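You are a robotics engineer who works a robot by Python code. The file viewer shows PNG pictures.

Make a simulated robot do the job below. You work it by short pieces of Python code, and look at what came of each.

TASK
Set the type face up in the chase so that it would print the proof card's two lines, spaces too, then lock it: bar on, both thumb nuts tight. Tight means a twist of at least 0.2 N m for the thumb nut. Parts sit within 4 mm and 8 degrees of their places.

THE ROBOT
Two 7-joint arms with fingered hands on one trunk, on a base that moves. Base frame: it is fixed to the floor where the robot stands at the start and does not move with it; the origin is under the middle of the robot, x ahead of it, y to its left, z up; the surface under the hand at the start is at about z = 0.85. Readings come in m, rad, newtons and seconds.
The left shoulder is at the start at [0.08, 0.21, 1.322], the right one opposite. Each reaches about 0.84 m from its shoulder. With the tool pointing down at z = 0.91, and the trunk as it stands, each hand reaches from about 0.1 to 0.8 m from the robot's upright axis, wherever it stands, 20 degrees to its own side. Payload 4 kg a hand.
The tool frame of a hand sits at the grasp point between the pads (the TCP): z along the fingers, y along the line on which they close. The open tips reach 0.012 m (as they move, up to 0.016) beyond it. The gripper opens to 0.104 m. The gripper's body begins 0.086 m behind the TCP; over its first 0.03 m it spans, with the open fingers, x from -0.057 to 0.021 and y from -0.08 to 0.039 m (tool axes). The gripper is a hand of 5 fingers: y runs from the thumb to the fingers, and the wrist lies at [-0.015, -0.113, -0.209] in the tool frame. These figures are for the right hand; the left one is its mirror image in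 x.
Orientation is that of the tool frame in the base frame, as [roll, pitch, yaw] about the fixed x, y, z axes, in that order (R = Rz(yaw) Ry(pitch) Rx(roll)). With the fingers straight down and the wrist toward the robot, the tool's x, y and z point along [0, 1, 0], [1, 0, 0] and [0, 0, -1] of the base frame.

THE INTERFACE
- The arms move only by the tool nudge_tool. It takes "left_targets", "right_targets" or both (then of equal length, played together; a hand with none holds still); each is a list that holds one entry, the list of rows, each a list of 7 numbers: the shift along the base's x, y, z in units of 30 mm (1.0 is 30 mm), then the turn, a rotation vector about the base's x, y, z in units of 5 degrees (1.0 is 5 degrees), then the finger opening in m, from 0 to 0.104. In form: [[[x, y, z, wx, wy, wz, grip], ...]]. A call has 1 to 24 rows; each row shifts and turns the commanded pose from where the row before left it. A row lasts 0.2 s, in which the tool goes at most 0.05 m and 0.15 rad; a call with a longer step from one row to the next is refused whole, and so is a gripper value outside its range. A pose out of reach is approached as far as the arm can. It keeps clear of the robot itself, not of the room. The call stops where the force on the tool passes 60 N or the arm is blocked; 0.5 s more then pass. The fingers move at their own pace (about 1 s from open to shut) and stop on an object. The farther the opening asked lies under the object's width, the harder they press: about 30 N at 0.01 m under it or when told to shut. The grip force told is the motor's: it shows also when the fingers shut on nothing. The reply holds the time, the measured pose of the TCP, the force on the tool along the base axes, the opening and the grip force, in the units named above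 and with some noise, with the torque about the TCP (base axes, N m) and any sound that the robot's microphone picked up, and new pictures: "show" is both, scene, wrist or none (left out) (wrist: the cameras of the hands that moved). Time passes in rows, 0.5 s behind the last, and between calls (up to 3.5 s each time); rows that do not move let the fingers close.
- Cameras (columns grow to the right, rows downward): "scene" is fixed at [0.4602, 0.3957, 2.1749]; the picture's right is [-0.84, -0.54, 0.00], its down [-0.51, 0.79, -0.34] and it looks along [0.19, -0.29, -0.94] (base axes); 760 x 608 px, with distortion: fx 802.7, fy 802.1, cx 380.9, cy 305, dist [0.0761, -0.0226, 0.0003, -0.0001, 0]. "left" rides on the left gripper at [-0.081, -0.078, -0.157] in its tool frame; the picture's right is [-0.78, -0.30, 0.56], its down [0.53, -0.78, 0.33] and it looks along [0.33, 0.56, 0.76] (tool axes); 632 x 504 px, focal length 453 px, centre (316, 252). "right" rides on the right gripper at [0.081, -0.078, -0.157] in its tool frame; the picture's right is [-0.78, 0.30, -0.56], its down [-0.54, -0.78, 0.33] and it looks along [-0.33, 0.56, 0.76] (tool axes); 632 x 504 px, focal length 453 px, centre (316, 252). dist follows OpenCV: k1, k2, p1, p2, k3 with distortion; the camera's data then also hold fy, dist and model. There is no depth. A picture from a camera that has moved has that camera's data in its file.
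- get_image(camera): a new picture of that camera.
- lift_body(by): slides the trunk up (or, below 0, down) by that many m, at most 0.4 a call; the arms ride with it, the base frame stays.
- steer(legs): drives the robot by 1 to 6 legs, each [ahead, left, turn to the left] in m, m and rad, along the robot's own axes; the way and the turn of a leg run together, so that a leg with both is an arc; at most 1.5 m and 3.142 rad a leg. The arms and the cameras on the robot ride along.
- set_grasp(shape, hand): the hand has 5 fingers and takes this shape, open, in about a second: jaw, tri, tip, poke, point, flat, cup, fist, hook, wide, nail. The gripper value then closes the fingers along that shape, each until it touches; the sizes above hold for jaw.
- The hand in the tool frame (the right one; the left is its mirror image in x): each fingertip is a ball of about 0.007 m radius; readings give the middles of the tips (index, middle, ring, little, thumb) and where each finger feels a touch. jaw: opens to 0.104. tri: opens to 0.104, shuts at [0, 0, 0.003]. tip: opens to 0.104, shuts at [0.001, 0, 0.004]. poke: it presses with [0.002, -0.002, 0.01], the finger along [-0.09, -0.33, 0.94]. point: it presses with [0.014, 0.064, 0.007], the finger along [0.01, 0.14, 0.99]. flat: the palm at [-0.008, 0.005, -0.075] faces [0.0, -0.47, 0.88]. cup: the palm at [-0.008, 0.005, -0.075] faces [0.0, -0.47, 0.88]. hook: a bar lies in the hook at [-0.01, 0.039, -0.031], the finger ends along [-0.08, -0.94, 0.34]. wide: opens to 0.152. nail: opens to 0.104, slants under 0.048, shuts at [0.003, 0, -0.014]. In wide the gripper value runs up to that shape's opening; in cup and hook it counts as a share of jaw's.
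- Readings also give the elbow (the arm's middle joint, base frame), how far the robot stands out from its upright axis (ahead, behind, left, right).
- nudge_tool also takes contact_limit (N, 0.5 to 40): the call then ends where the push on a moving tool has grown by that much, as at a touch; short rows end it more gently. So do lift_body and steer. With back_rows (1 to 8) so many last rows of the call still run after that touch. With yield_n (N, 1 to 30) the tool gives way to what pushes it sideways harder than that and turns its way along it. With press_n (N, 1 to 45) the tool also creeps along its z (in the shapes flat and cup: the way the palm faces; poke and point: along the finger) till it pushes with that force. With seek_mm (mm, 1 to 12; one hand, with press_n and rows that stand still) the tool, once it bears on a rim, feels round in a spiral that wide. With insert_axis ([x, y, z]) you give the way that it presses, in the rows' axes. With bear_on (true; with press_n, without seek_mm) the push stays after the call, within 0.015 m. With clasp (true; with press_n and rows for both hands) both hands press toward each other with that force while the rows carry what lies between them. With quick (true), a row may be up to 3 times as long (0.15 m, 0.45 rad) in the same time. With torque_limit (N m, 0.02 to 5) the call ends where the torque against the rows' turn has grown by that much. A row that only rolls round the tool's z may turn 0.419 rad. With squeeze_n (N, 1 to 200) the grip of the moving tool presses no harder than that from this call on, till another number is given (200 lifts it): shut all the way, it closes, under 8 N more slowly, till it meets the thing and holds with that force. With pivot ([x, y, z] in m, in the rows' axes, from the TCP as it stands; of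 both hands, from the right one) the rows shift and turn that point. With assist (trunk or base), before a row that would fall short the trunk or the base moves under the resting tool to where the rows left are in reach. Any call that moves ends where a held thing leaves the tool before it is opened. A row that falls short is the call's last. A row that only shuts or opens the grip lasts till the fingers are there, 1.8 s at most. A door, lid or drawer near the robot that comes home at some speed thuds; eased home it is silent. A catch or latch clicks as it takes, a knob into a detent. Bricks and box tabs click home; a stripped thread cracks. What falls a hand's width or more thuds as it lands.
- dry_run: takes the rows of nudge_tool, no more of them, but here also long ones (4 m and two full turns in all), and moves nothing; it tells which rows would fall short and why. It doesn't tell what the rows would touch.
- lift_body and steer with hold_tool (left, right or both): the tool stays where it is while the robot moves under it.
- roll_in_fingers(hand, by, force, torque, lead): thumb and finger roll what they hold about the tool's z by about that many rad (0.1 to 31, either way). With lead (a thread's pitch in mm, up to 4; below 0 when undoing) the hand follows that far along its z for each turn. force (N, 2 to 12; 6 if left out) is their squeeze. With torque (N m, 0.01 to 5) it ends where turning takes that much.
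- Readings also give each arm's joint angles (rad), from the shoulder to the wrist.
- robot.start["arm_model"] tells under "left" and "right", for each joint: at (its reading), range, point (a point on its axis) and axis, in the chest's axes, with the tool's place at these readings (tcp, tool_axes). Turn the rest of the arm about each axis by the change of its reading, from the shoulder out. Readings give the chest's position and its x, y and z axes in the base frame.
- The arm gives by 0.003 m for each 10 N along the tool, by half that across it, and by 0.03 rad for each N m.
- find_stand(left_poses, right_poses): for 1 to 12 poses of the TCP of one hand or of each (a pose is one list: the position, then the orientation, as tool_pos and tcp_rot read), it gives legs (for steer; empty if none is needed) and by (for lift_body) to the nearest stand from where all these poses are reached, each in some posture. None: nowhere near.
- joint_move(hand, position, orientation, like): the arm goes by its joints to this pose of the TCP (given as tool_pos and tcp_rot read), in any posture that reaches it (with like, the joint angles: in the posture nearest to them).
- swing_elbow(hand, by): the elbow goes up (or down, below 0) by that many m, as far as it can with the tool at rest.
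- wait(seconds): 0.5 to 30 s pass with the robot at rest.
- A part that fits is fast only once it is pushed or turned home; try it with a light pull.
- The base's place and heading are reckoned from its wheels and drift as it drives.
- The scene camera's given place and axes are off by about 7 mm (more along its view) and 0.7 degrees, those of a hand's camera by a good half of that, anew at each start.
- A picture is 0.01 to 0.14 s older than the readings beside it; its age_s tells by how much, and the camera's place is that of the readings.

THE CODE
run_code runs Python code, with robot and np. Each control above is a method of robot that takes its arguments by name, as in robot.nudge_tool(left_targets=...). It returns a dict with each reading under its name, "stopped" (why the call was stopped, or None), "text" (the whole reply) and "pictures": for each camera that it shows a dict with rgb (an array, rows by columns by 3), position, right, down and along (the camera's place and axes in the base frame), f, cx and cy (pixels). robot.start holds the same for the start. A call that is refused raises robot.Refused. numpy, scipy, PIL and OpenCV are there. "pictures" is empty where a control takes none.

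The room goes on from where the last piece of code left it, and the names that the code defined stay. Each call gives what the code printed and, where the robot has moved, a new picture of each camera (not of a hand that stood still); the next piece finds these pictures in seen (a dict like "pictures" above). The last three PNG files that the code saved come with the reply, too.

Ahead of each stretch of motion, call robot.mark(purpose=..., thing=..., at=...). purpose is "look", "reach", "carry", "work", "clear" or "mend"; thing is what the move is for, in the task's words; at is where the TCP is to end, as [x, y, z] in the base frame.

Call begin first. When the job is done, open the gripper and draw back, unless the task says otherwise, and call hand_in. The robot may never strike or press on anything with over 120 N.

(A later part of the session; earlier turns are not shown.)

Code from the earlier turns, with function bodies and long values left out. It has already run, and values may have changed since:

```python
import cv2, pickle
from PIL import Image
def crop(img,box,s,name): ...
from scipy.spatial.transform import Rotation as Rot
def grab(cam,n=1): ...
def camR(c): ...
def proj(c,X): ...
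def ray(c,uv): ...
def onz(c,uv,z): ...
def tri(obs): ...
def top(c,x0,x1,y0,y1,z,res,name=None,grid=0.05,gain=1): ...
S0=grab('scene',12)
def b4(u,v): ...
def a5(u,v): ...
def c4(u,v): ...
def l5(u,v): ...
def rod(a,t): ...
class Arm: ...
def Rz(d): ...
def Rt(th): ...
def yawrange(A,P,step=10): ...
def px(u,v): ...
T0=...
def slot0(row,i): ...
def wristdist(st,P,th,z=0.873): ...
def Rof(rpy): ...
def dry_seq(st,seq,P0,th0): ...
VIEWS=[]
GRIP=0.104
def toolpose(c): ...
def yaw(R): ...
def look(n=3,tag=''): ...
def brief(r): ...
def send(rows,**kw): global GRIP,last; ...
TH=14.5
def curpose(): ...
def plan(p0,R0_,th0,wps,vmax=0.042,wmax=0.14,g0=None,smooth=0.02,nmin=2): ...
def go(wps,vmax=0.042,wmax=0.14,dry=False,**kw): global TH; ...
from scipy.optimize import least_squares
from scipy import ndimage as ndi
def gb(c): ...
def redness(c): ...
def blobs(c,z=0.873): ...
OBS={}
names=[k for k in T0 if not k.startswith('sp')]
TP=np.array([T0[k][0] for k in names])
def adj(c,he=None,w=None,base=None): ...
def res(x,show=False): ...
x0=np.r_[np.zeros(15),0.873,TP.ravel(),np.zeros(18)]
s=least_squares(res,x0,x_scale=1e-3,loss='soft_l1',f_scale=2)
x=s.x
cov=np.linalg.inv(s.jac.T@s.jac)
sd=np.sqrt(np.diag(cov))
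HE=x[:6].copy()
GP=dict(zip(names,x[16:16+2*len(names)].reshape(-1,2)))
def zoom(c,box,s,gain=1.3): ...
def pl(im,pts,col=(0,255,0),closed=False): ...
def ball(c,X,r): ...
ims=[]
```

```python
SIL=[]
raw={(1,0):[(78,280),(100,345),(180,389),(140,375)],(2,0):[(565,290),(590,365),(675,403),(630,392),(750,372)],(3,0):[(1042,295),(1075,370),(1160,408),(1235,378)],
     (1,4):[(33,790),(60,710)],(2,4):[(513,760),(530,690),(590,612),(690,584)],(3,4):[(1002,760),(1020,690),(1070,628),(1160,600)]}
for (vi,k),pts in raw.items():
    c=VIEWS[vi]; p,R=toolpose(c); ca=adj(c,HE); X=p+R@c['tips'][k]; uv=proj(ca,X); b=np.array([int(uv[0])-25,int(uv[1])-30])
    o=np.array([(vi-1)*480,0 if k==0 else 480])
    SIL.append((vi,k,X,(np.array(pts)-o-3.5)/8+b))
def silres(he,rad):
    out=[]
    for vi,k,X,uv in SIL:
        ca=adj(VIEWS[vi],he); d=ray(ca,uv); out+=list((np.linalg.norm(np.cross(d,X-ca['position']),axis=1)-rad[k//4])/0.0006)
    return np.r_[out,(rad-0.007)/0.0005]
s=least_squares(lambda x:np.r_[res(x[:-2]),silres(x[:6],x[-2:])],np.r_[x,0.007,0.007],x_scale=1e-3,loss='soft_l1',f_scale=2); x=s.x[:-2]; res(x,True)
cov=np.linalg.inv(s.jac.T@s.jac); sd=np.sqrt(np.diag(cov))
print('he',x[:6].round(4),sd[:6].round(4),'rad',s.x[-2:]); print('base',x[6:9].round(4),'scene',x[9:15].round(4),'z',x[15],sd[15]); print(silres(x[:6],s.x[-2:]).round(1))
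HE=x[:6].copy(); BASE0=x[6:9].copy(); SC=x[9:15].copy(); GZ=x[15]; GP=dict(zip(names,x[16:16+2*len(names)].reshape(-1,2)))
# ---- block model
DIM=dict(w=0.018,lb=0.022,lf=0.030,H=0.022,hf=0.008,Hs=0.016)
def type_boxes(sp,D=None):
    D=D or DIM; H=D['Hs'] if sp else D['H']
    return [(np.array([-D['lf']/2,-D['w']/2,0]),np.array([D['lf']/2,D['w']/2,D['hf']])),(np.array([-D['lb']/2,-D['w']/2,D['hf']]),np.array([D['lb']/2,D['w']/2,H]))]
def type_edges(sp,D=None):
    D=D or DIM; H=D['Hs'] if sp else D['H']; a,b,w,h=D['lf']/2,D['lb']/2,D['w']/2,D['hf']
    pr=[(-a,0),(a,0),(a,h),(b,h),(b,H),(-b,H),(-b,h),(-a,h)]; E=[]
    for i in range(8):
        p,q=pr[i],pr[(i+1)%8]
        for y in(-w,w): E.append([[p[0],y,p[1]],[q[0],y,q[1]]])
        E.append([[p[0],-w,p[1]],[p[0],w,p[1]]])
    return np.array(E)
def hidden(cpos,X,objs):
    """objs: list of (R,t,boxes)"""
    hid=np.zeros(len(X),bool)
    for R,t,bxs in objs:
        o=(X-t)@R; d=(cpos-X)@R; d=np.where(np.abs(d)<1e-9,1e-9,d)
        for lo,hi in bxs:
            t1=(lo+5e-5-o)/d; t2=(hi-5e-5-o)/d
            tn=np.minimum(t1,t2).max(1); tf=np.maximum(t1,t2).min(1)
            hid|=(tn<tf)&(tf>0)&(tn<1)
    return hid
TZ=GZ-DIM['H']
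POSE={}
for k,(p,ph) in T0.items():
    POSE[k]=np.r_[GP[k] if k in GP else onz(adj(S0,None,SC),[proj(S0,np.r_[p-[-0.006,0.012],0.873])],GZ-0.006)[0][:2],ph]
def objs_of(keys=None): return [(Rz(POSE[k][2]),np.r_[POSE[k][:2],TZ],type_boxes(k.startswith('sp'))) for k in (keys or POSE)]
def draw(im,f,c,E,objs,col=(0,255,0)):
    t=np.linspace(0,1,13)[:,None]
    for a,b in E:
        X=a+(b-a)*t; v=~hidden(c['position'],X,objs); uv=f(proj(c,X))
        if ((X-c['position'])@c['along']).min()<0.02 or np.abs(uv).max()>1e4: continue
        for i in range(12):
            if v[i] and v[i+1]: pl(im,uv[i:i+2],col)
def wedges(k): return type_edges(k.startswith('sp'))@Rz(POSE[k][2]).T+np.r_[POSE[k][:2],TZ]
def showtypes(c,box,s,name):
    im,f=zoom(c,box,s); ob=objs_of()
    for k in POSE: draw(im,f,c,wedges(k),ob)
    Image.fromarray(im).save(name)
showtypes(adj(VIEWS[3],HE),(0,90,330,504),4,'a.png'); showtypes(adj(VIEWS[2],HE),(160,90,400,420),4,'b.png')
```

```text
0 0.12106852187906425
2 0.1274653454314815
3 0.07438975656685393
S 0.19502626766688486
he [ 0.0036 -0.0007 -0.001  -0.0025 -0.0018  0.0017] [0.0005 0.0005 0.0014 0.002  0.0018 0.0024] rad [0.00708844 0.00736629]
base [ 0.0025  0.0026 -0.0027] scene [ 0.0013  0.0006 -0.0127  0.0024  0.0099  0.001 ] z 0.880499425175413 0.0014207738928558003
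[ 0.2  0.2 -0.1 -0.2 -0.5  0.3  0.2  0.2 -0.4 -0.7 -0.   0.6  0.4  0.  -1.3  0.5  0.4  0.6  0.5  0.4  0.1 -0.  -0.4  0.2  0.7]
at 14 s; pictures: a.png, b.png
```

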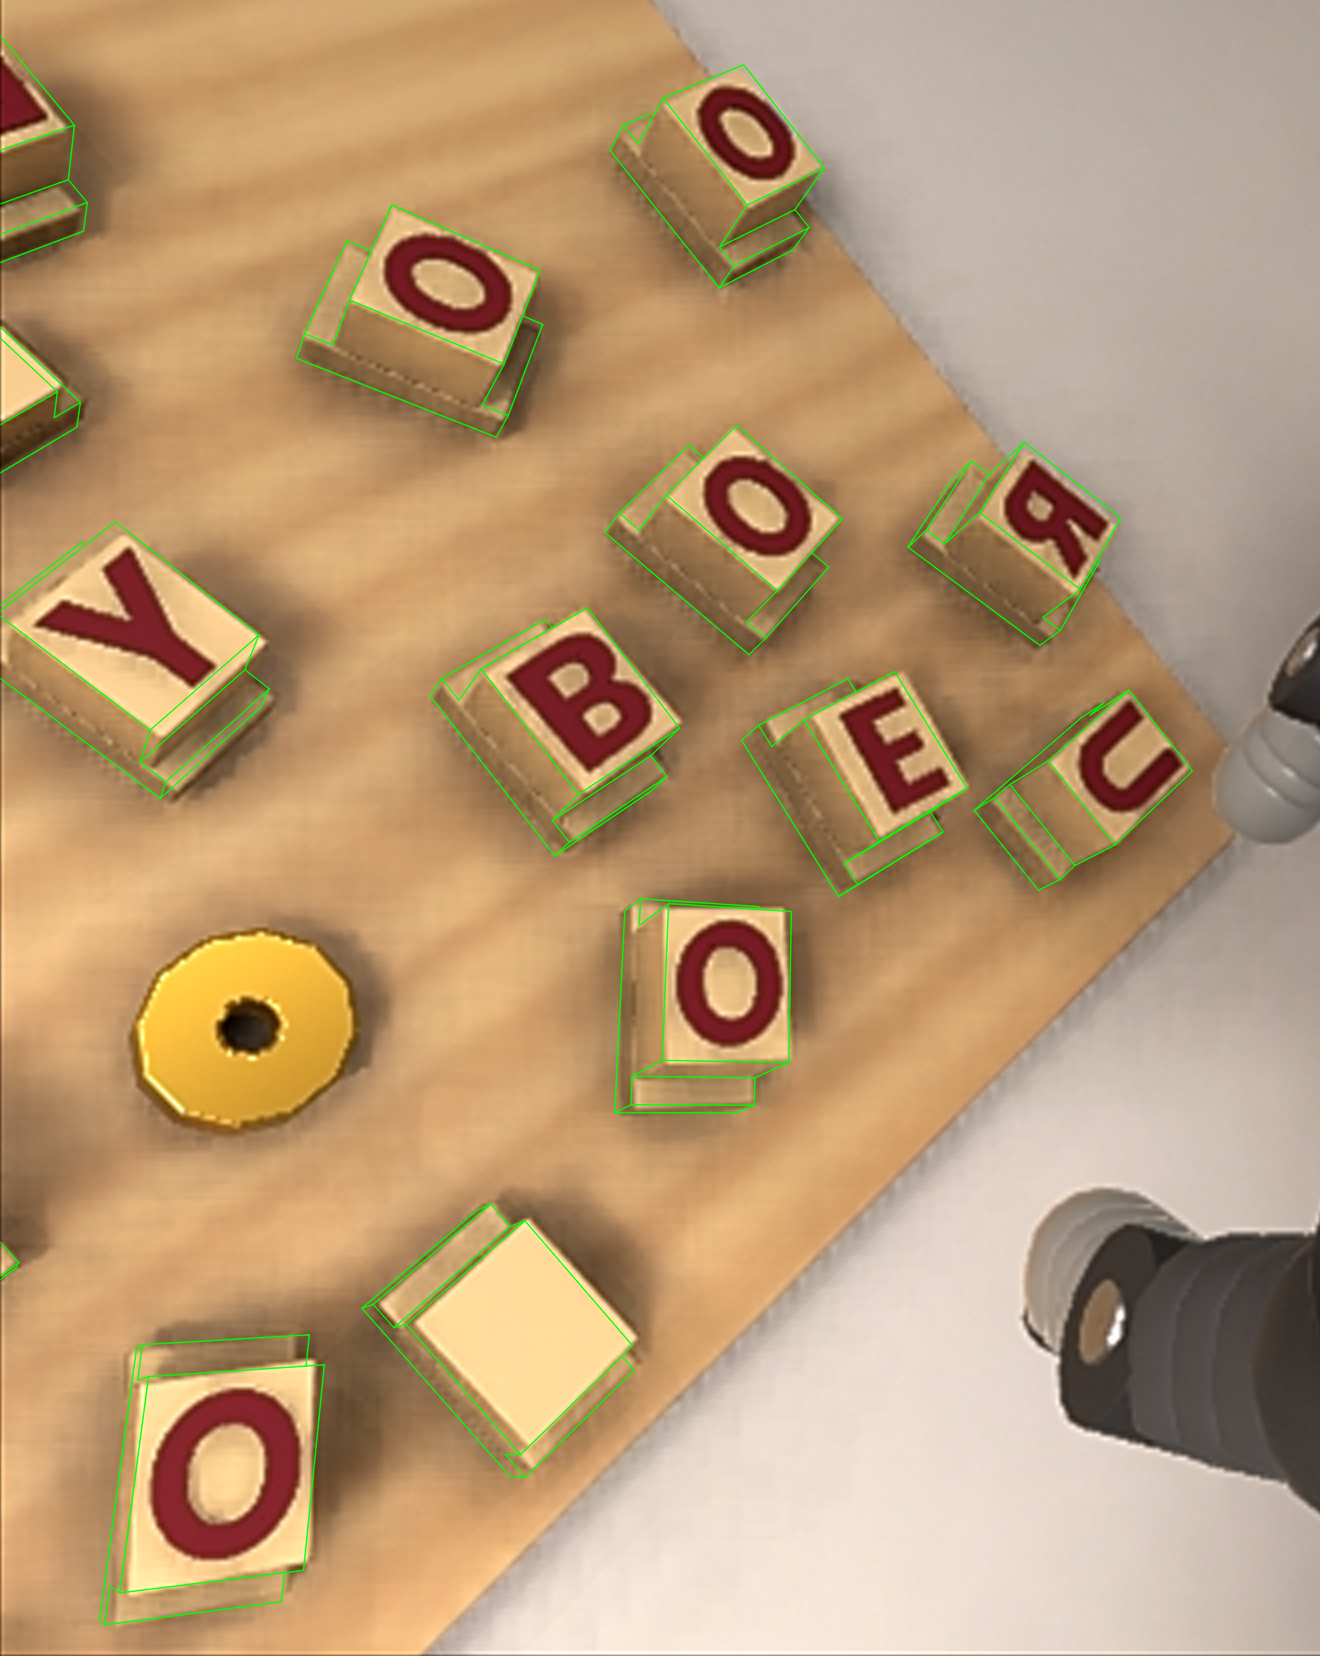

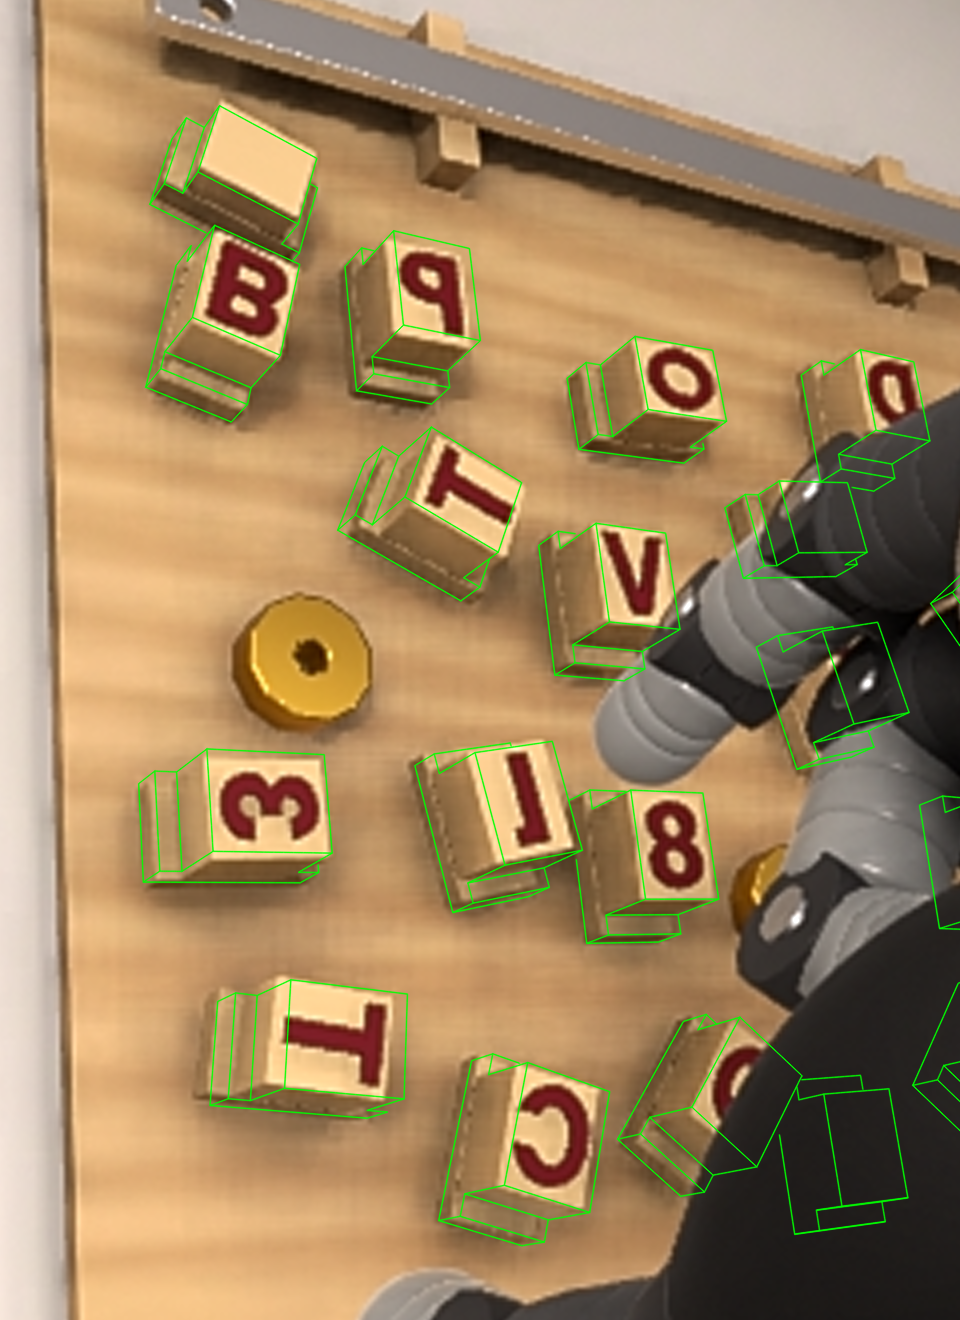

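```python
def prep(c):
    if 'lum' not in c:
        f=c['fl']; c['lum']=np.log(f[...,0]*0.4+f[...,1]*0.45+f[...,2]*0.15+25).astype(np.float32); g=gb(c)
        c['redm']=cv2.GaussianBlur(((g>0.25)&(f[...,0]>f[...,2]*1.25)).astype(np.float32),(0,0),0.7)
        c['tan']=((f[...,0]-f[...,2])/(f[...,0]+10)).astype(np.float32)
    return c
HANDPOLY=np.array([(632,504),(632,285),(560,230),(470,166),(420,168),(398,205),(400,300),(370,318),(335,362),(324,420),(335,470),(390,475),(470,504)],np.int32)
def handmask(c):
    m=np.zeros((504,632),np.uint8); cv2.fillPoly(m,[HANDPOLY],1)
    if 'tips' in c:
        p,R=c['tool']; ti=proj(c,p+R@c['tips'][0]); tt=proj(c,p+R@c['tips'][4])
        I=lambda a:(int(a[0]),int(a[1]))
        cv2.line(m,I(ti),(410,200),1,36); cv2.line(m,I((ti+[410,200])/2),(410,200),1,48); cv2.line(m,(380,262),(360,325),1,44)
        cv2.circle(m,I(tt),21,1,-1); cv2.line(m,I(tt+[10,12]),(350,440),1,50)
    return m
def cam(v,he=None):
    c=adj(v,HE if he is None else he,None,BASE0 if v.get('tag')=='start' else None); c['tool']=toolpose(v); prep(v)
    for k in('lum','redm','tan'): c[k]=v[k]
    if 'hm' not in v: v['hm']=handmask(c)
    c['hm']=v['hm']; return c
def samp(img,uv): return cv2.remap(img,uv[...,0].astype(np.float32),uv[...,1].astype(np.float32),cv2.INTER_CUBIC if img.dtype==np.float32 else cv2.INTER_NEAREST)
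def measure(c,E,objs,r=2.5,chunk=9,tan=None,ming=0.02,usemask=True):
    """returns list of (edge index, t, uv, normal, weight)"""
    out=[]; offs=np.arange(-r-1,r+1.01,0.25); H,W=c['lum'].shape
    for ei,(a,b) in enumerate(E):
        if min((a-c['position'])@c['along'],(b-c['position'])@c['along'])<0.03: continue
        pa,pb=proj(c,np.array([a,b])); L=np.linalg.norm(pb-pa)
        if L<7 or L>3000: continue
        n=int(L); t=np.linspace(1.5/L,1-1.5/L,n); X=a+(b-a)*t[:,None]; uv=proj(c,X)
        ok=(uv[:,0]>r+2)&(uv[:,0]<W-r-3)&(uv[:,1]>r+2)&(uv[:,1]<H-r-3)
        if ok.sum()<4: continue
        ok&=~hidden(c['position'],X,objs)
        if usemask and 'hm' in c: ok&=samp(c['hm'],uv[None])[0]==0
        ok=ndi.binary_erosion(ok,iterations=1,border_value=1); idx=np.nonzero(ok)[0]
        if len(idx)<4: continue
        nr=np.array([-(pb-pa)[1],(pb-pa)[0]])/L
        for ch in np.array_split(idx,max(1,len(idx)//chunk)):
            G=uv[ch][:,None]+offs[None,:,None]*nr; pr=samp(c['lum'],G); rm=samp(c['redm'],G)
            g=(pr[:,4:]-pr[:,:-4]); wr=(np.maximum(rm[:,4:],rm[:,:-4])<0.08)*1.0
            g=np.abs((g*wr).sum(0)/np.maximum(wr.sum(0),2)); o=offs[2:-2]
            pk=[i for i in range(1,len(o)-1) if g[i]>=g[i-1] and g[i]>g[i+1] and abs(o[i])<=r and g[i]>ming]
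            if not pk: continue
            i=max(pk,key=lambda i:np.sqrt(g[i])*np.exp(-o[i]**2/(2*(0.6*r)**2)))
            d=o[i]+0.25*0.5*(g[i-1]-g[i+1])/(g[i-1]-2*g[i]+g[i+1])
            if tan is not None:
                tn=samp(c['tan'],G).mean(0)
                if max(tn[:i+1].max(),tn[i+3:].max())<tan: continue
            tm=t[ch].mean(); out.append((ei,tm,proj(c,a+(b-a)*tm)+d*nr,nr,min(1,g[i]/0.15)*np.sqrt(len(ch)/9)))
    return out
def pack(M): return [np.array([m[k] for m in M]) for k in range(5)]
def eres(c,E,Mp):
    ei,t,uv,nr,w=Mp; X=E[ei,0]+(E[ei,1]-E[ei,0])*t[:,None]
    return ((proj(c,X)-uv)*nr).sum(1)*w
def tE(k,p,D=None,tz=None): return type_edges(k.startswith('sp'),D)@Rz(p[2]).T+np.r_[p[:2],TZ if tz is None else tz]
def near(k,d=0.07): return [j for j in POSE if np.linalg.norm(POSE[j][:2]-POSE[k][:2])<d]
def fit_type(k,cs,rs=(3,2,1.2),ret=False):
    for r in rs:
        ob=objs_of(near(k)); Ms=[(c,measure(c,wedges(k),ob,r,tan=0.25)) for c in cs]; Ms=[(c,pack(M)) for c,M in Ms if len(M)>=5]
        if not Ms: return None
        s=least_squares(lambda p:np.concatenate([eres(c,tE(k,p),M) for c,M in Ms]),POSE[k],x_scale=[1e-3,1e-3,3],loss='cauchy',f_scale=r/4)
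        POSE[k]=s.x
    return Ms if ret else (len(s.fun),np.std(s.fun))
cs=[cam(VIEWS[i]) for i in(0,2,3)]
MS={}
for k in POSE:
    old=POSE[k].copy(); MS[k]=fit_type(k,cs,ret=True); print(k,POSE[k].round(4),((POSE[k]-old)*[1000,1000,1]).round(1),[len(m[1][0]) for m in MS[k]])
keys=list(POSE); dk=list(DIM)
def rall(x):
    D=dict(zip(dk,x[:6])); P=x[7:].reshape(-1,3)
    return np.concatenate([eres(c,tE(k,P[i],D,x[6]),M) for i,k in enumerate(keys) for c,M in MS[k]])
s=least_squares(rall,np.r_[[DIM[k] for k in dk],TZ,np.ravel([POSE[k] for k in keys])],x_scale=np.r_[[1e-3]*7,[1e-3,1e-3,3]*len(keys)],loss='cauchy',f_scale=0.3,max_nfev=15)
print(dict(zip(dk,s.x[:6].round(5))),s.x[6],s.x[6]+s.x[3],np.std(s.fun))
```

```text
sp1 [ 0.9125 -0.0332 71.0537] [ 1.4 -0.2 -0.9] [7, 13]
B1 [  0.8761  -0.0255 166.0734] [-1.2  0.1  1.1] [11, 19]
Oa [ 0.8764 -0.1284 93.477 ] [-0.7  0.9  1.5] [12, 19]
sp2 [ 0.852  -0.1717 93.5189] [ 0.8 -0.7 -3.5] [9, 7]
T1 [ 0.8402 -0.0706 66.44  ] [-1.3 -1.3  1.4] [13, 21]
Y [ 0.8107 -0.1694 13.9002] [0.3 0.3 1.9] [11, 25]
Ob [ 0.8326 -0.2338 33.6517] [-0.4  0.3 -1.3] [12, 26]
Oc [ 0.835  -0.2951  1.9689] [-0.4  0.5  2. ] [9, 25]
3 [  0.7744  -0.0221 -88.3985] [-1.3  0.7  1.6] [14, 23]
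1 [  0.7776  -0.0742 190.513 ] [0.3 1.6 0.5] [9, 24]
B2 [  0.7709  -0.2097 182.0052] [-0.2 -0.3  4. ] [10, 35]
Od [ 0.7809 -0.2512 13.4571] [-0.2  0.3  1.5] [10, 22]
R [ 0.7519 -0.296  16.2587] [-0.6  1.  -1.7] [11, 25]
T2 [   0.7344   -0.0319 -102.0971] [ 0.1  2.  -4.1] [16, 20]
C [  0.7153  -0.0719 -17.9891] [0.1 1.8 2. ] [17, 23]
Oe [  0.7208  -0.1182 -37.5645] [ 0.2 -0.   4.4] [13, 10, 38]
sp3 [ 0.7083 -0.1523  1.437 ] [-0.2 -0.9  1.4] [8, 40]
Of [  0.7264  -0.1991 -38.4077] [0.  0.2 3.6] [11, 34]
E [  0.7377  -0.243  169.898 ] [-0.1 -1.1 -2.1] [11, 25]
U [  0.7116  -0.2756 -88.2502] [ 0.2 -0.   1.7] [14, 20]
P [ 0.8851 -0.0662 -0.3089] [-2.5  2.  -0.3] [9, 20]
D [ 0.8844 -0.1955  0.2829] [-0.4  1.1  0.3] [10, 6, 9]
V [ 0.827  -0.1085 -0.3861] [-0.2  0.9 -0.4] [10, 15]
8 [ 0.7692 -0.1081  0.0726] [-0.2  0.9  0.1] [10, 20]
{'w': np.float64(0.01793), 'lb': np.float64(0.02186), 'lf': np.float64(0.02992), 'H': np.float64(0.02155), 'hf': np.float64(0.00686), 'Hs': np.float64(0.01547)} 0.8576740988500481 0.8792274293397543 0.2778986763583136
at 14 s; pictures: none, as the robot has not moved
```

```python
DIM.update(w=0.018,lb=0.022,lf=0.030,H=0.0217,hf=0.007,Hs=0.0157); TZ=0.8577
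k='U'
go([(np.r_[POSE[k][:2]+[0,0.012],0.92],POSE[k][2]+2,0.034),(np.r_[POSE[k][:2],0.899],POSE[k][2],0.034)],vmax=0.03)
v=look(4,'hoverU'); c=cam(v)
showtypes(c,(160,200,440,480),4,'a.png')
old=POSE[k].copy(); print(fit_type(k,[c]),(POSE[k]-old)*[1000,1000,1])
def tool_plane(c,uv,x=0):
    p,R=c['tool']; o=R.T@(c['position']-p); d=ray(c,uv)@R; return o+d*((x-o[0])/d[:,0])[:,None]
```

```text
{'t': 15.7, 'tool_pos': [0.7105, -0.2754, 0.8984], 'tcp_rot': [-3.135, 0.003, 0.03], 'wrist_force': [0.0, 0.5, 0.0], 'moment': [-0.01, 0.01, 0.0], 'gripper_width': 0.0315, 'gripper_force': 0.2, 'stopped': None}
  tips [0.0023, 0.0232, 0.0043] [0.0002, -0.0241, 0.0031] q [0.784, 0.365, 0.459, 1.426, -0.501, -1.208, 0.581]
  > right joints allow a turn about the tool's z of: [1.92, -2.793]
  pose [ 0.7102 -0.2742  0.898 ] -88.23 err [-1.4  1.4 -1. ] tilt [-0.16  0.38]
(34, np.float64(0.3555099113485975)) [-1.35126939  0.45968742 -0.42036065]
at 16 s; pictures: scene, right, a.png
```

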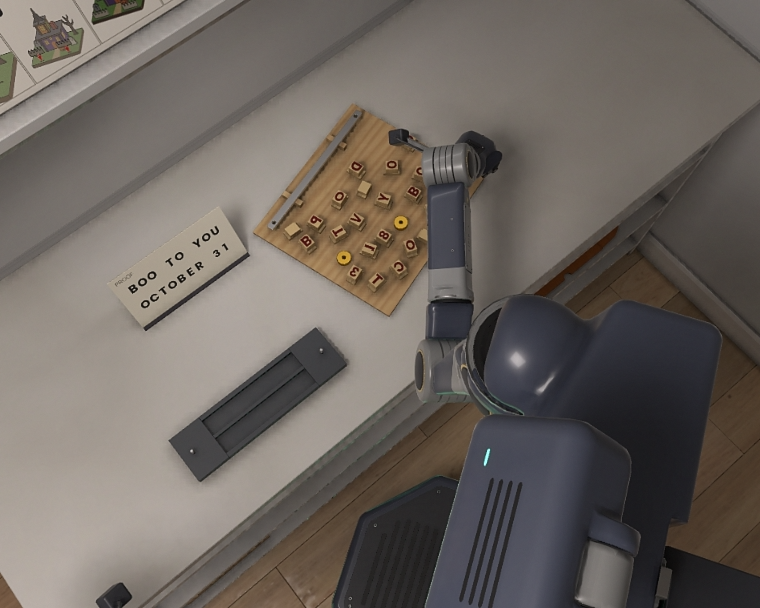

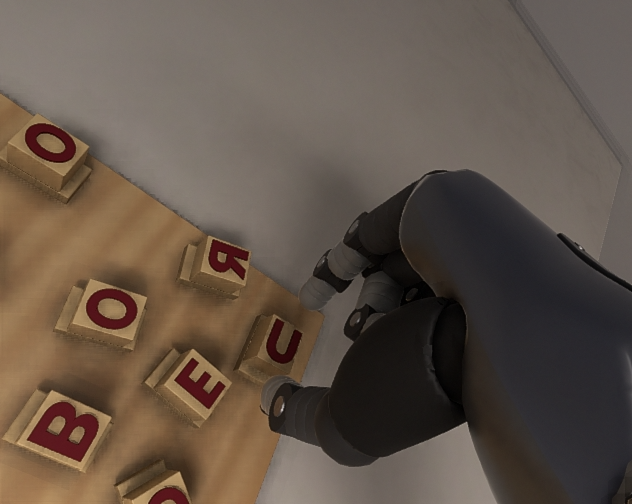

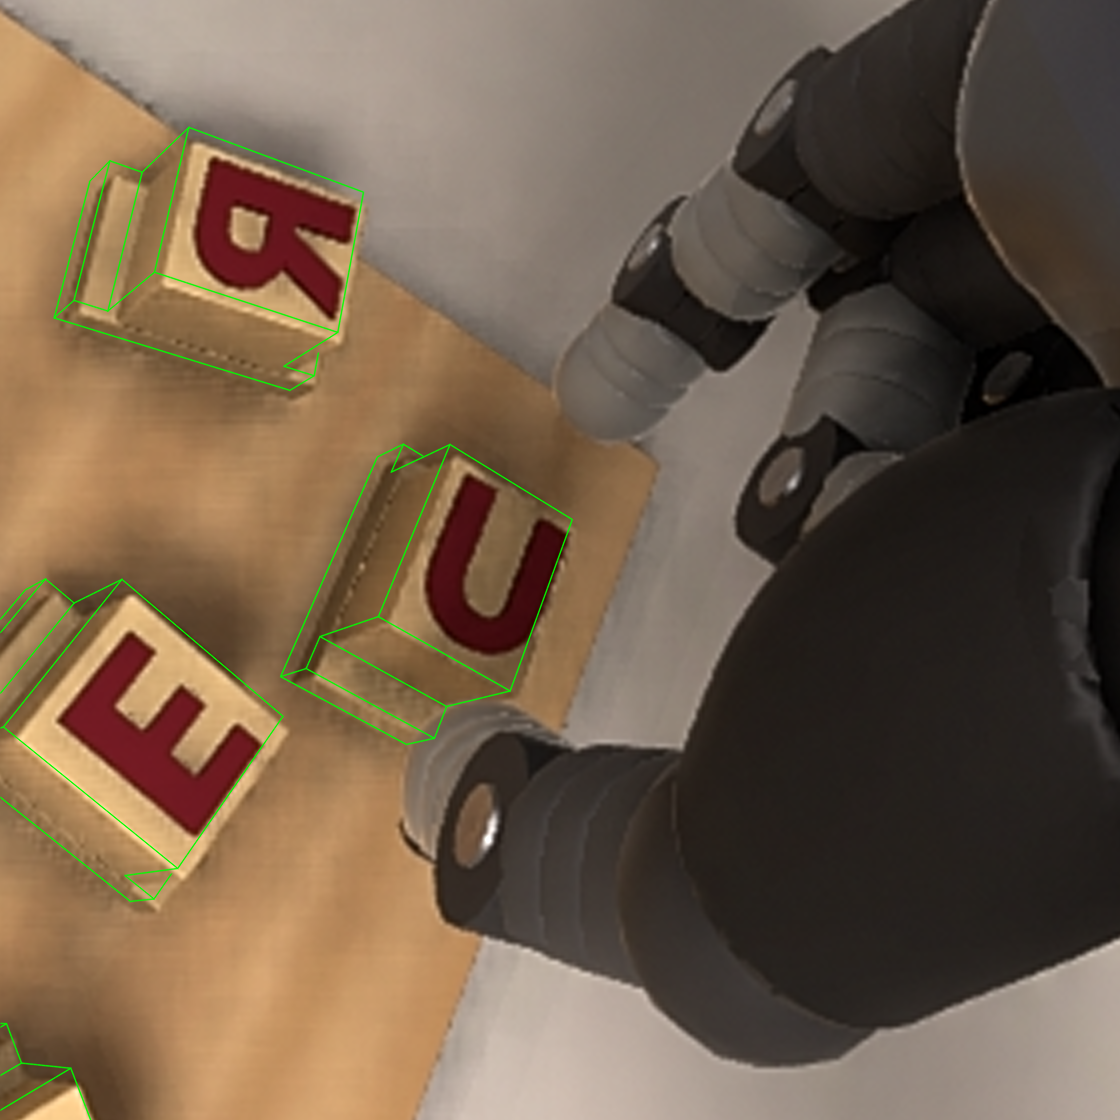

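```python
POSE['U']=old
def fit_view(v,keys,rs=(5,3,1.5)):
    w=np.zeros(6)
    for r in rs:
        c0=cam(v); c=dict(c0); c.update(adj(c0,None,w)); E=np.concatenate([wedges(k) for k in keys]); M=pack(measure(c,E,objs_of(),r,tan=0.25))
        s=least_squares(lambda w:np.r_[eres(adj(c0,None,w),E,M),w[:3]/0.005,w[3:]/0.005],w,x_scale=1e-3,loss='cauchy',f_scale=r/4); w=s.x
    c=dict(c0); c.update(adj(c0,None,w)); return w,c,np.std(s.fun),len(s.fun)
w,c4_,sdv,n=fit_view(VIEWS[4],['U','R','E','B2','Od','Oc','Of']); print(w.round(4),sdv,n)
cs=[cam(VIEWS[i]) for i in(0,2,3)]+[c4_]
MS={}
for k in POSE:
    ob=objs_of(near(k)); MS[k]=[(c['i'],pack(M)) for c in cs for M in[measure(c,wedges(k),ob,1.5,tan=0.25)] if len(M)>=5]
keys=list(POSE); vis=[0,2,3,4]
def rall(x,sv):
    he=x[:6]; base=x[6:9]; tz=x[9]; rad=x[10:12]; pv=x[12:12+6*len(vis)].reshape(-1,6); P=x[12+6*len(vis):].reshape(-1,3)
    cams={vi:adj(VIEWS[vi],he,pv[j],base if vi==0 else None) for j,vi in enumerate(vis)}
    r=[eres(cams[vi],tE(k,P[i],None,tz),M)/0.3 for i,k in enumerate(keys) for vi,M in MS[k]]
    return np.r_[np.concatenate(r),silres(he,rad),he[:3]/0.003,he[3:]/0.006,base/[0.01,0.01,0.02],(pv/np.array(sv)).ravel()]
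for sv in([2e-4]*3+[3e-4]*3,[8e-4]*3+[1.5e-3]*3):
    s=least_squares(rall,np.r_[HE,BASE0,TZ,0.0071,0.0073,np.zeros(24),np.ravel([POSE[k] for k in keys])],args=(sv,),x_scale=np.r_[[1e-3]*36,[1e-3,1e-3,3]*len(keys)],loss='soft_l1',f_scale=1.5,max_nfev=12)
    sd=np.sqrt(np.diag(np.linalg.inv(s.jac.T@s.jac)))
    print(s.cost,'he',s.x[:6].round(4),sd[:6].round(4),'tz',s.x[9].round(4),sd[9].round(4)); print(s.x[12:36].reshape(-1,6).round(4))
```

```text
[ 0.0009 -0.0007  0.0002 -0.0004 -0.0027 -0.0014] 0.4332110945922181 330
408.7192485331868 he [ 0.0034 -0.002  -0.0036 -0.0012 -0.0034 -0.0003] [0.0004 0.0004 0.0015 0.0016 0.0011 0.0022] tz 0.858 0.0013
[[ 0.      0.      0.0005 -0.0001 -0.0004 -0.    ]
 [ 0.0001  0.0002 -0.0007  0.0002  0.0001  0.0001]
 [-0.0011  0.0001 -0.0002  0.0002  0.0006  0.0001]
 [-0.0001 -0.0011  0.0001 -0.0002 -0.0005 -0.0002]]
378.6638731238718 he [ 0.0033 -0.0014 -0.0015 -0.0009 -0.0037  0.0002] [0.0004 0.0006 0.0014 0.0022 0.0016 0.0029] tz 0.8561 0.0013
[[ 0.0002  0.      0.0009 -0.0004 -0.0005 -0.    ]
 [ 0.      0.0007 -0.0008  0.      0.0005 -0.0001]
 [-0.0004  0.0003 -0.0002  0.      0.0014  0.0004]
 [ 0.0003 -0.0013  0.0001 -0.0007 -0.0027 -0.0001]]
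at 16 s; pictures: none, as the robot has not moved
```

```python
HE=s.x[:6].copy(); BASE0=s.x[6:9].copy(); TZ=s.x[9]
for i,k in enumerate(keys): POSE[k]=s.x[36:].reshape(-1,3)[i].copy()
def corr(c0,w):
    c=dict(c0); c.update(adj(c0,None,w)); Q=Rot.from_rotvec(w[3:]).as_matrix(); p,R=c0['tool']
    c['tool']=(c['position']+Q@(p-c0['position']),Q@R); c['raw']=c0.get('raw',c0['tool']); c['w']=w; return c
def localize(v,E,objs,rs=(5,3,1.5),tan=None,sig=(0.0012,0.0025),w0=None):
    w=np.zeros(6) if w0 is None else w0; c0=cam(v)
    for r in rs:
        M=measure(corr(c0,w),E,objs,r,tan=tan)
        if len(M)<8: print('few edges',len(M)); break
        M=pack(M)
        s=least_squares(lambda w:np.r_[eres(adj(c0,None,w),E,M)/0.4,w[:3]/sig[0],w[3:]/sig[1]],w,x_scale=1e-3,loss='cauchy',f_scale=r/1.6); w=s.x
    c=corr(c0,w); print('  loc n',len(s.fun)-6,'mad',round(np.median(np.abs(s.fun[:-6]))*0.4,2),'dtool',((c['tool'][0]-c0['tool'][0])*1000).round(1),'drot',np.degrees(w[3:]).round(2)); return c
def loc_tray(v,**kw): return localize(v,np.concatenate([wedges(k) for k in POSE]),objs_of(),tan=0.25,**kw)
def row(d=(0,0,0),rv=(0,0,0),g=None): return list(np.array(d)/0.03)+list(np.degrees(rv)/5)+[GRIP if g is None else g]
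def rows_to(c,P,Rg,fr,g=None):
    """fr: list of (fraction of xy+rot, fraction of z) per row"""
    p,R=c['tool']; d=P-p; rv=Rot.from_matrix(Rg@R.T).as_rotvec()
    return [row(d*[a,a,b],rv*a,g) for a,b in fr]
c=loc_tray(VIEWS[4]); k='U'; print(POSE[k],TZ,c['tool'][0])
old=POSE[k].copy(); print(fit_type(k,[c],rs=(1.5,)),(POSE[k]-old)*[1000,1000,1]); POSE[k]=(POSE[k]+old)/2
TIP=np.array([0.001,-0.0004,0.0037])
Rg=Rt(POSE[k][2]); P=np.r_[POSE[k][:2],TZ+DIM['H']-0.0045]-Rg@TIP
rows=rows_to(c,P,Rg,[(0.7,0.3),(0.3,0.45),(0,0.25)])+[row(),row(g=0.0),row(g=0.0)]
print(P,np.round(rows,3))
send(rows,squeeze_n=10)
v=look(3,'gripU'); c=loc_tray(v); showtypes(c,(160,200,440,480),4,'a.png'); print(c['tool'][0])
```

```text
loc n 319 mad 0.14 dtool [ 0.7 -1.4 -0.1] drot [-0.02 -0.18 -0.01]
[  0.7106722   -0.27733423 -88.20524259] 0.8560739462909057 [ 0.71091879 -0.27567672  0.89789907]
(36, np.float64(0.3160565797028551)) [-0.01843372 -0.05213814  0.03456255]
[ 0.70967613 -0.27779172  0.87697395] [[-0.029 -0.049 -0.209 -0.049  0.003  0.007  0.034]
 [-0.012 -0.021 -0.314 -0.021  0.001  0.003  0.034]
 [-0.    -0.    -0.174 -0.     0.     0.     0.034]
 [ 0.     0.     0.     0.     0.     0.     0.034]
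 [ 0.     0.     0.     0.     0.     0.     0.   ]
 [ 0.     0.     0.     0.     0.     0.     0.   ]]
{'t': 18.4, 'tool_pos': [0.7101, -0.2773, 0.8773], 'tcp_rot': [3.139, -0.001, 0.03], 'wrist_force': [-0.3, 0.7, -0.1], 'moment': [-0.02, 0.02, -0.04], 'gripper_width': 0.0154, 'gripper_force': 9.7, 'stopped': None}
  tips [-0.0002, 0.0138, 0.004] [-0.0003, -0.0172, 0.0026] q [0.785, 0.346, 0.463, 1.374, -0.506, -1.136, 0.613]
  > right_mean force: [-0.13, -0.13, 0.02]
  > right_touch: [[0.0005, 0.0105, 0.0048], -, -, -, [-0.0005, -0.0117, 0.0032]]
  > right joints allow a turn about the tool's z of: [1.745, -2.618]
  loc n 334 mad 0.15 dtool [-0.3 -1.2  0.1] drot [-0.   -0.17  0.08]
[ 0.71050998 -0.2775744   0.87678413]
at 18 s; pictures: scene, right, a.png
```

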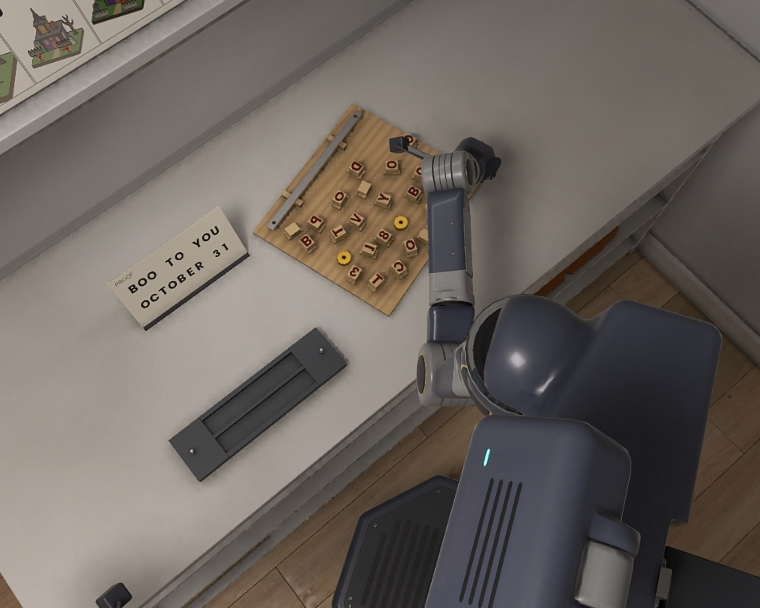

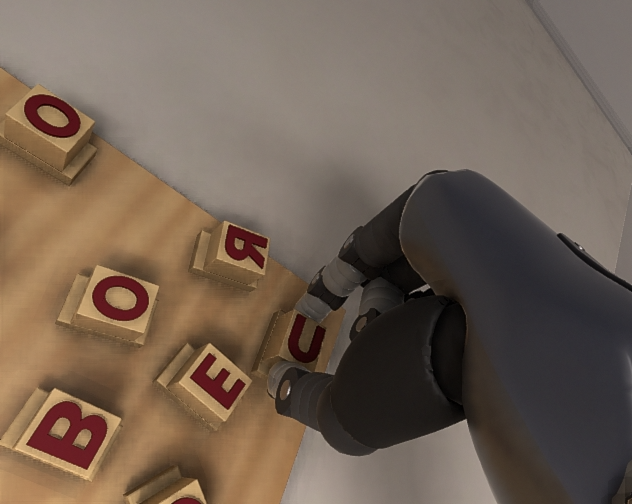

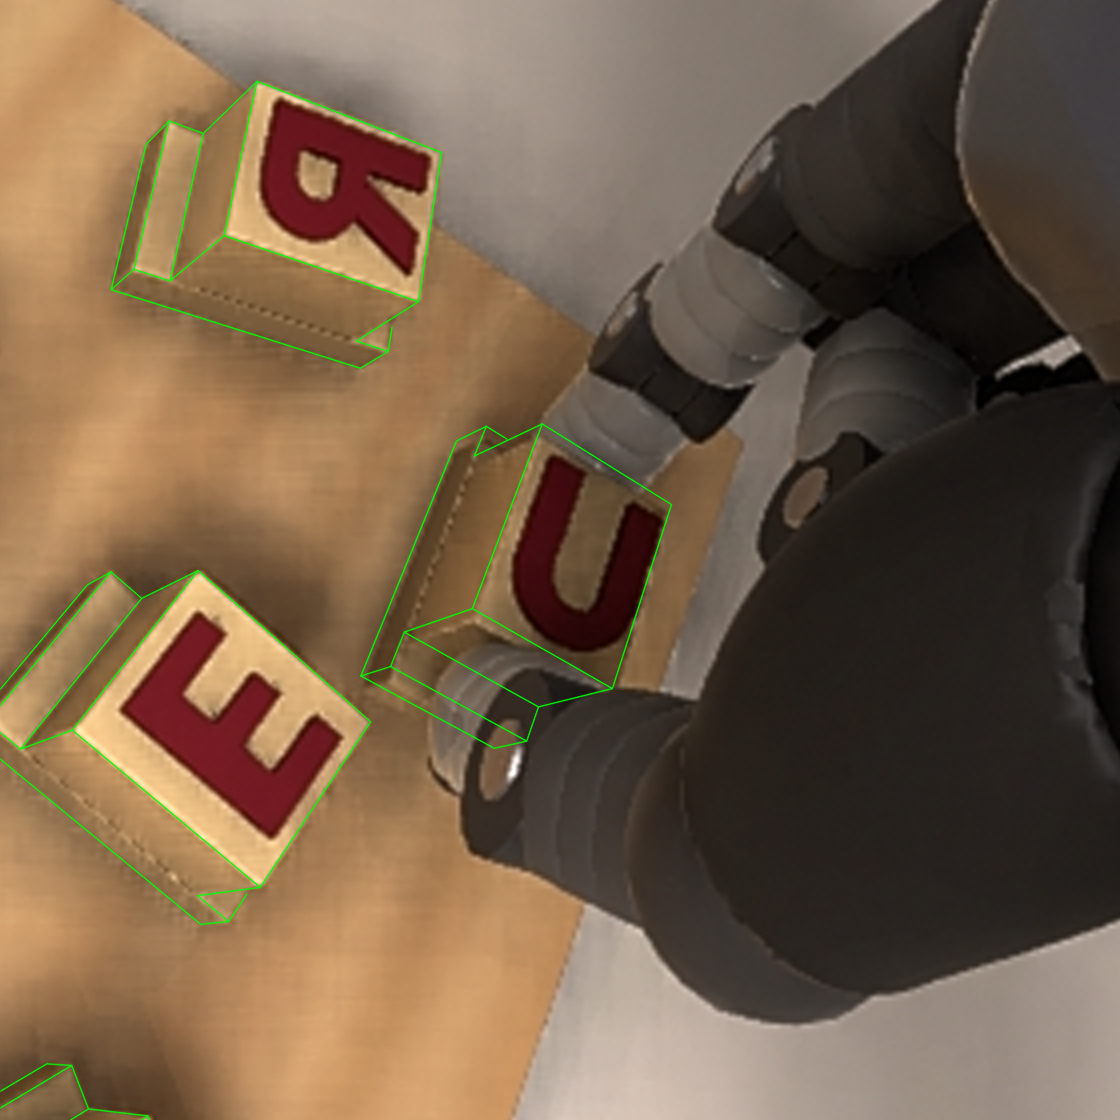

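```python
z4=lambda u,v:[(u-1.5)/4+160,(v-1.5)/4+200]
print('index DIP',tool_plane(c,[z4(625,315)],0.0075),'PIP',tool_plane(c,[z4(757,168)],0.008),'thumb IP',tool_plane(c,[z4(500,760)],0.0085))
POSE_U=POSE.pop('U'); GRIPV=v
CD=dict(L=0.305,W=0.085,Lc=0.186,wc=0.031,dv=0.008,dep=0.006,Ht=0.012,st=0.131)
CH=np.array([0.787,0.253,0.864,-17.0])   # centre of the top face, heading of its cross axis
def chase_model(D=None):
    D=D or CD; a=D['W']/2; b=D['L']/2; l=D['Lc']/2; i=D['dv']/2; o=i+D['wc']; d=-D['dep']; h=-D['Ht']
    A=np.array; bx=[(A([-a,-b,h]),A([a,-l,0])),(A([-a,l,h]),A([a,b,0])),(A([-a,-b,h]),A([-o,b,0])),(A([o,-b,h]),A([a,b,0])),(A([-i,-b,h]),A([i,b,0])),(A([-a,-b,h]),A([a,b,d]))]
    E=[]
    def rect(x0,x1,y0,y1,z): 
        q=[(x0,y0,z),(x1,y0,z),(x1,y1,z),(x0,y1,z)]; E.extend([[q[k],q[(k+1)%4]] for k in range(4)])
    rect(-a,a,-b,b,0); rect(-a,a,-b,b,h)
    for sg in(1,-1): rect(sg*i,sg*o,-l,l,0); rect(sg*i,sg*o,-l,l,d)
    for x in(-a,a):
        for y in(-b,b): E.append([(x,y,0),(x,y,h)])
    return np.array(E,float),bx
def chE(p=None,D=None):
    p=CH if p is None else p; return chase_model(D)[0]@Rz(p[3]).T+p[:3]
def chO(): return [(Rz(CH[3]),CH[:3].copy(),chase_model()[1])]
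cS=prep(adj(S0,None,SC))
pts=onz(cS,[c4(903,549),c4(1026,696),c4(316,1001),c4(440,1160)],0.865); print(pts); CH[:2]=pts.mean(0)[:2]; d=pts[2]+pts[3]-pts[0]-pts[1]; CH[3]=np.degrees(np.arctan2(-d[0],d[1])); print(CH,np.linalg.norm(d)/2)
robot.mark(purpose='carry',thing='type U',at=[0.83,0.325,0.88])
p,R=curpose()
go([(p+[0,0,0.03],TH,0.0),(p+[0.004,0.04,0.06],TH+5,0.0),([0.75,0.20,0.96],-24,0.0)])
v=look(4,'chase1'); c=cam(v)
im,f=zoom(c,(0,0,460,504),3,1.6); draw(im,f,c,chE(),chO()); Image.fromarray(im).save('a.png')
```

```text
index DIP [[ 0.0075      0.02376837 -0.00774304]] PIP [[ 0.008       0.03556103 -0.02678698]] thumb IP [[ 0.0085     -0.02873378 -0.01695073]]
[[0.77762508 0.09274502 0.865     ]
 [0.69801415 0.11838761 0.865     ]
 [0.86747768 0.37764114 0.865     ]
 [0.78767013 0.40117785 0.865     ]]
[  0.78269676   0.24748791   0.864      -17.54751828] 0.29769578915876943
{'t': 21.7, 'tool_pos': [0.7477, 0.2008, 0.9607], 'tcp_rot': [3.14, 0.002, 1.156], 'wrist_force': [-0.4, -0.8, -0.4], 'moment': [-0.01, 0.0, 0.0], 'gripper_width': 0.0153, 'gripper_force': 9.8, 'stopped': None}
  tips [-0.0002, 0.0138, 0.004] [-0.0003, -0.0172, 0.0026] q [0.01, -0.094, -0.283, 2.1, -0.534, -1.58, 0.81]
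  > right_touch: [[-0.0004, 0.0094, 0.0037], -, -, -, [0.0, -0.0115, 0.0032]]
  > right joints allow a turn about the tool's z of: [0.524, -2.094]
  pose [0.748  0.2018 0.9602] -23.79 err [-2.   1.8  0.2] tilt [ 0.02 -0.1 ]
at 22 s; pictures: scene, right, a.png
```

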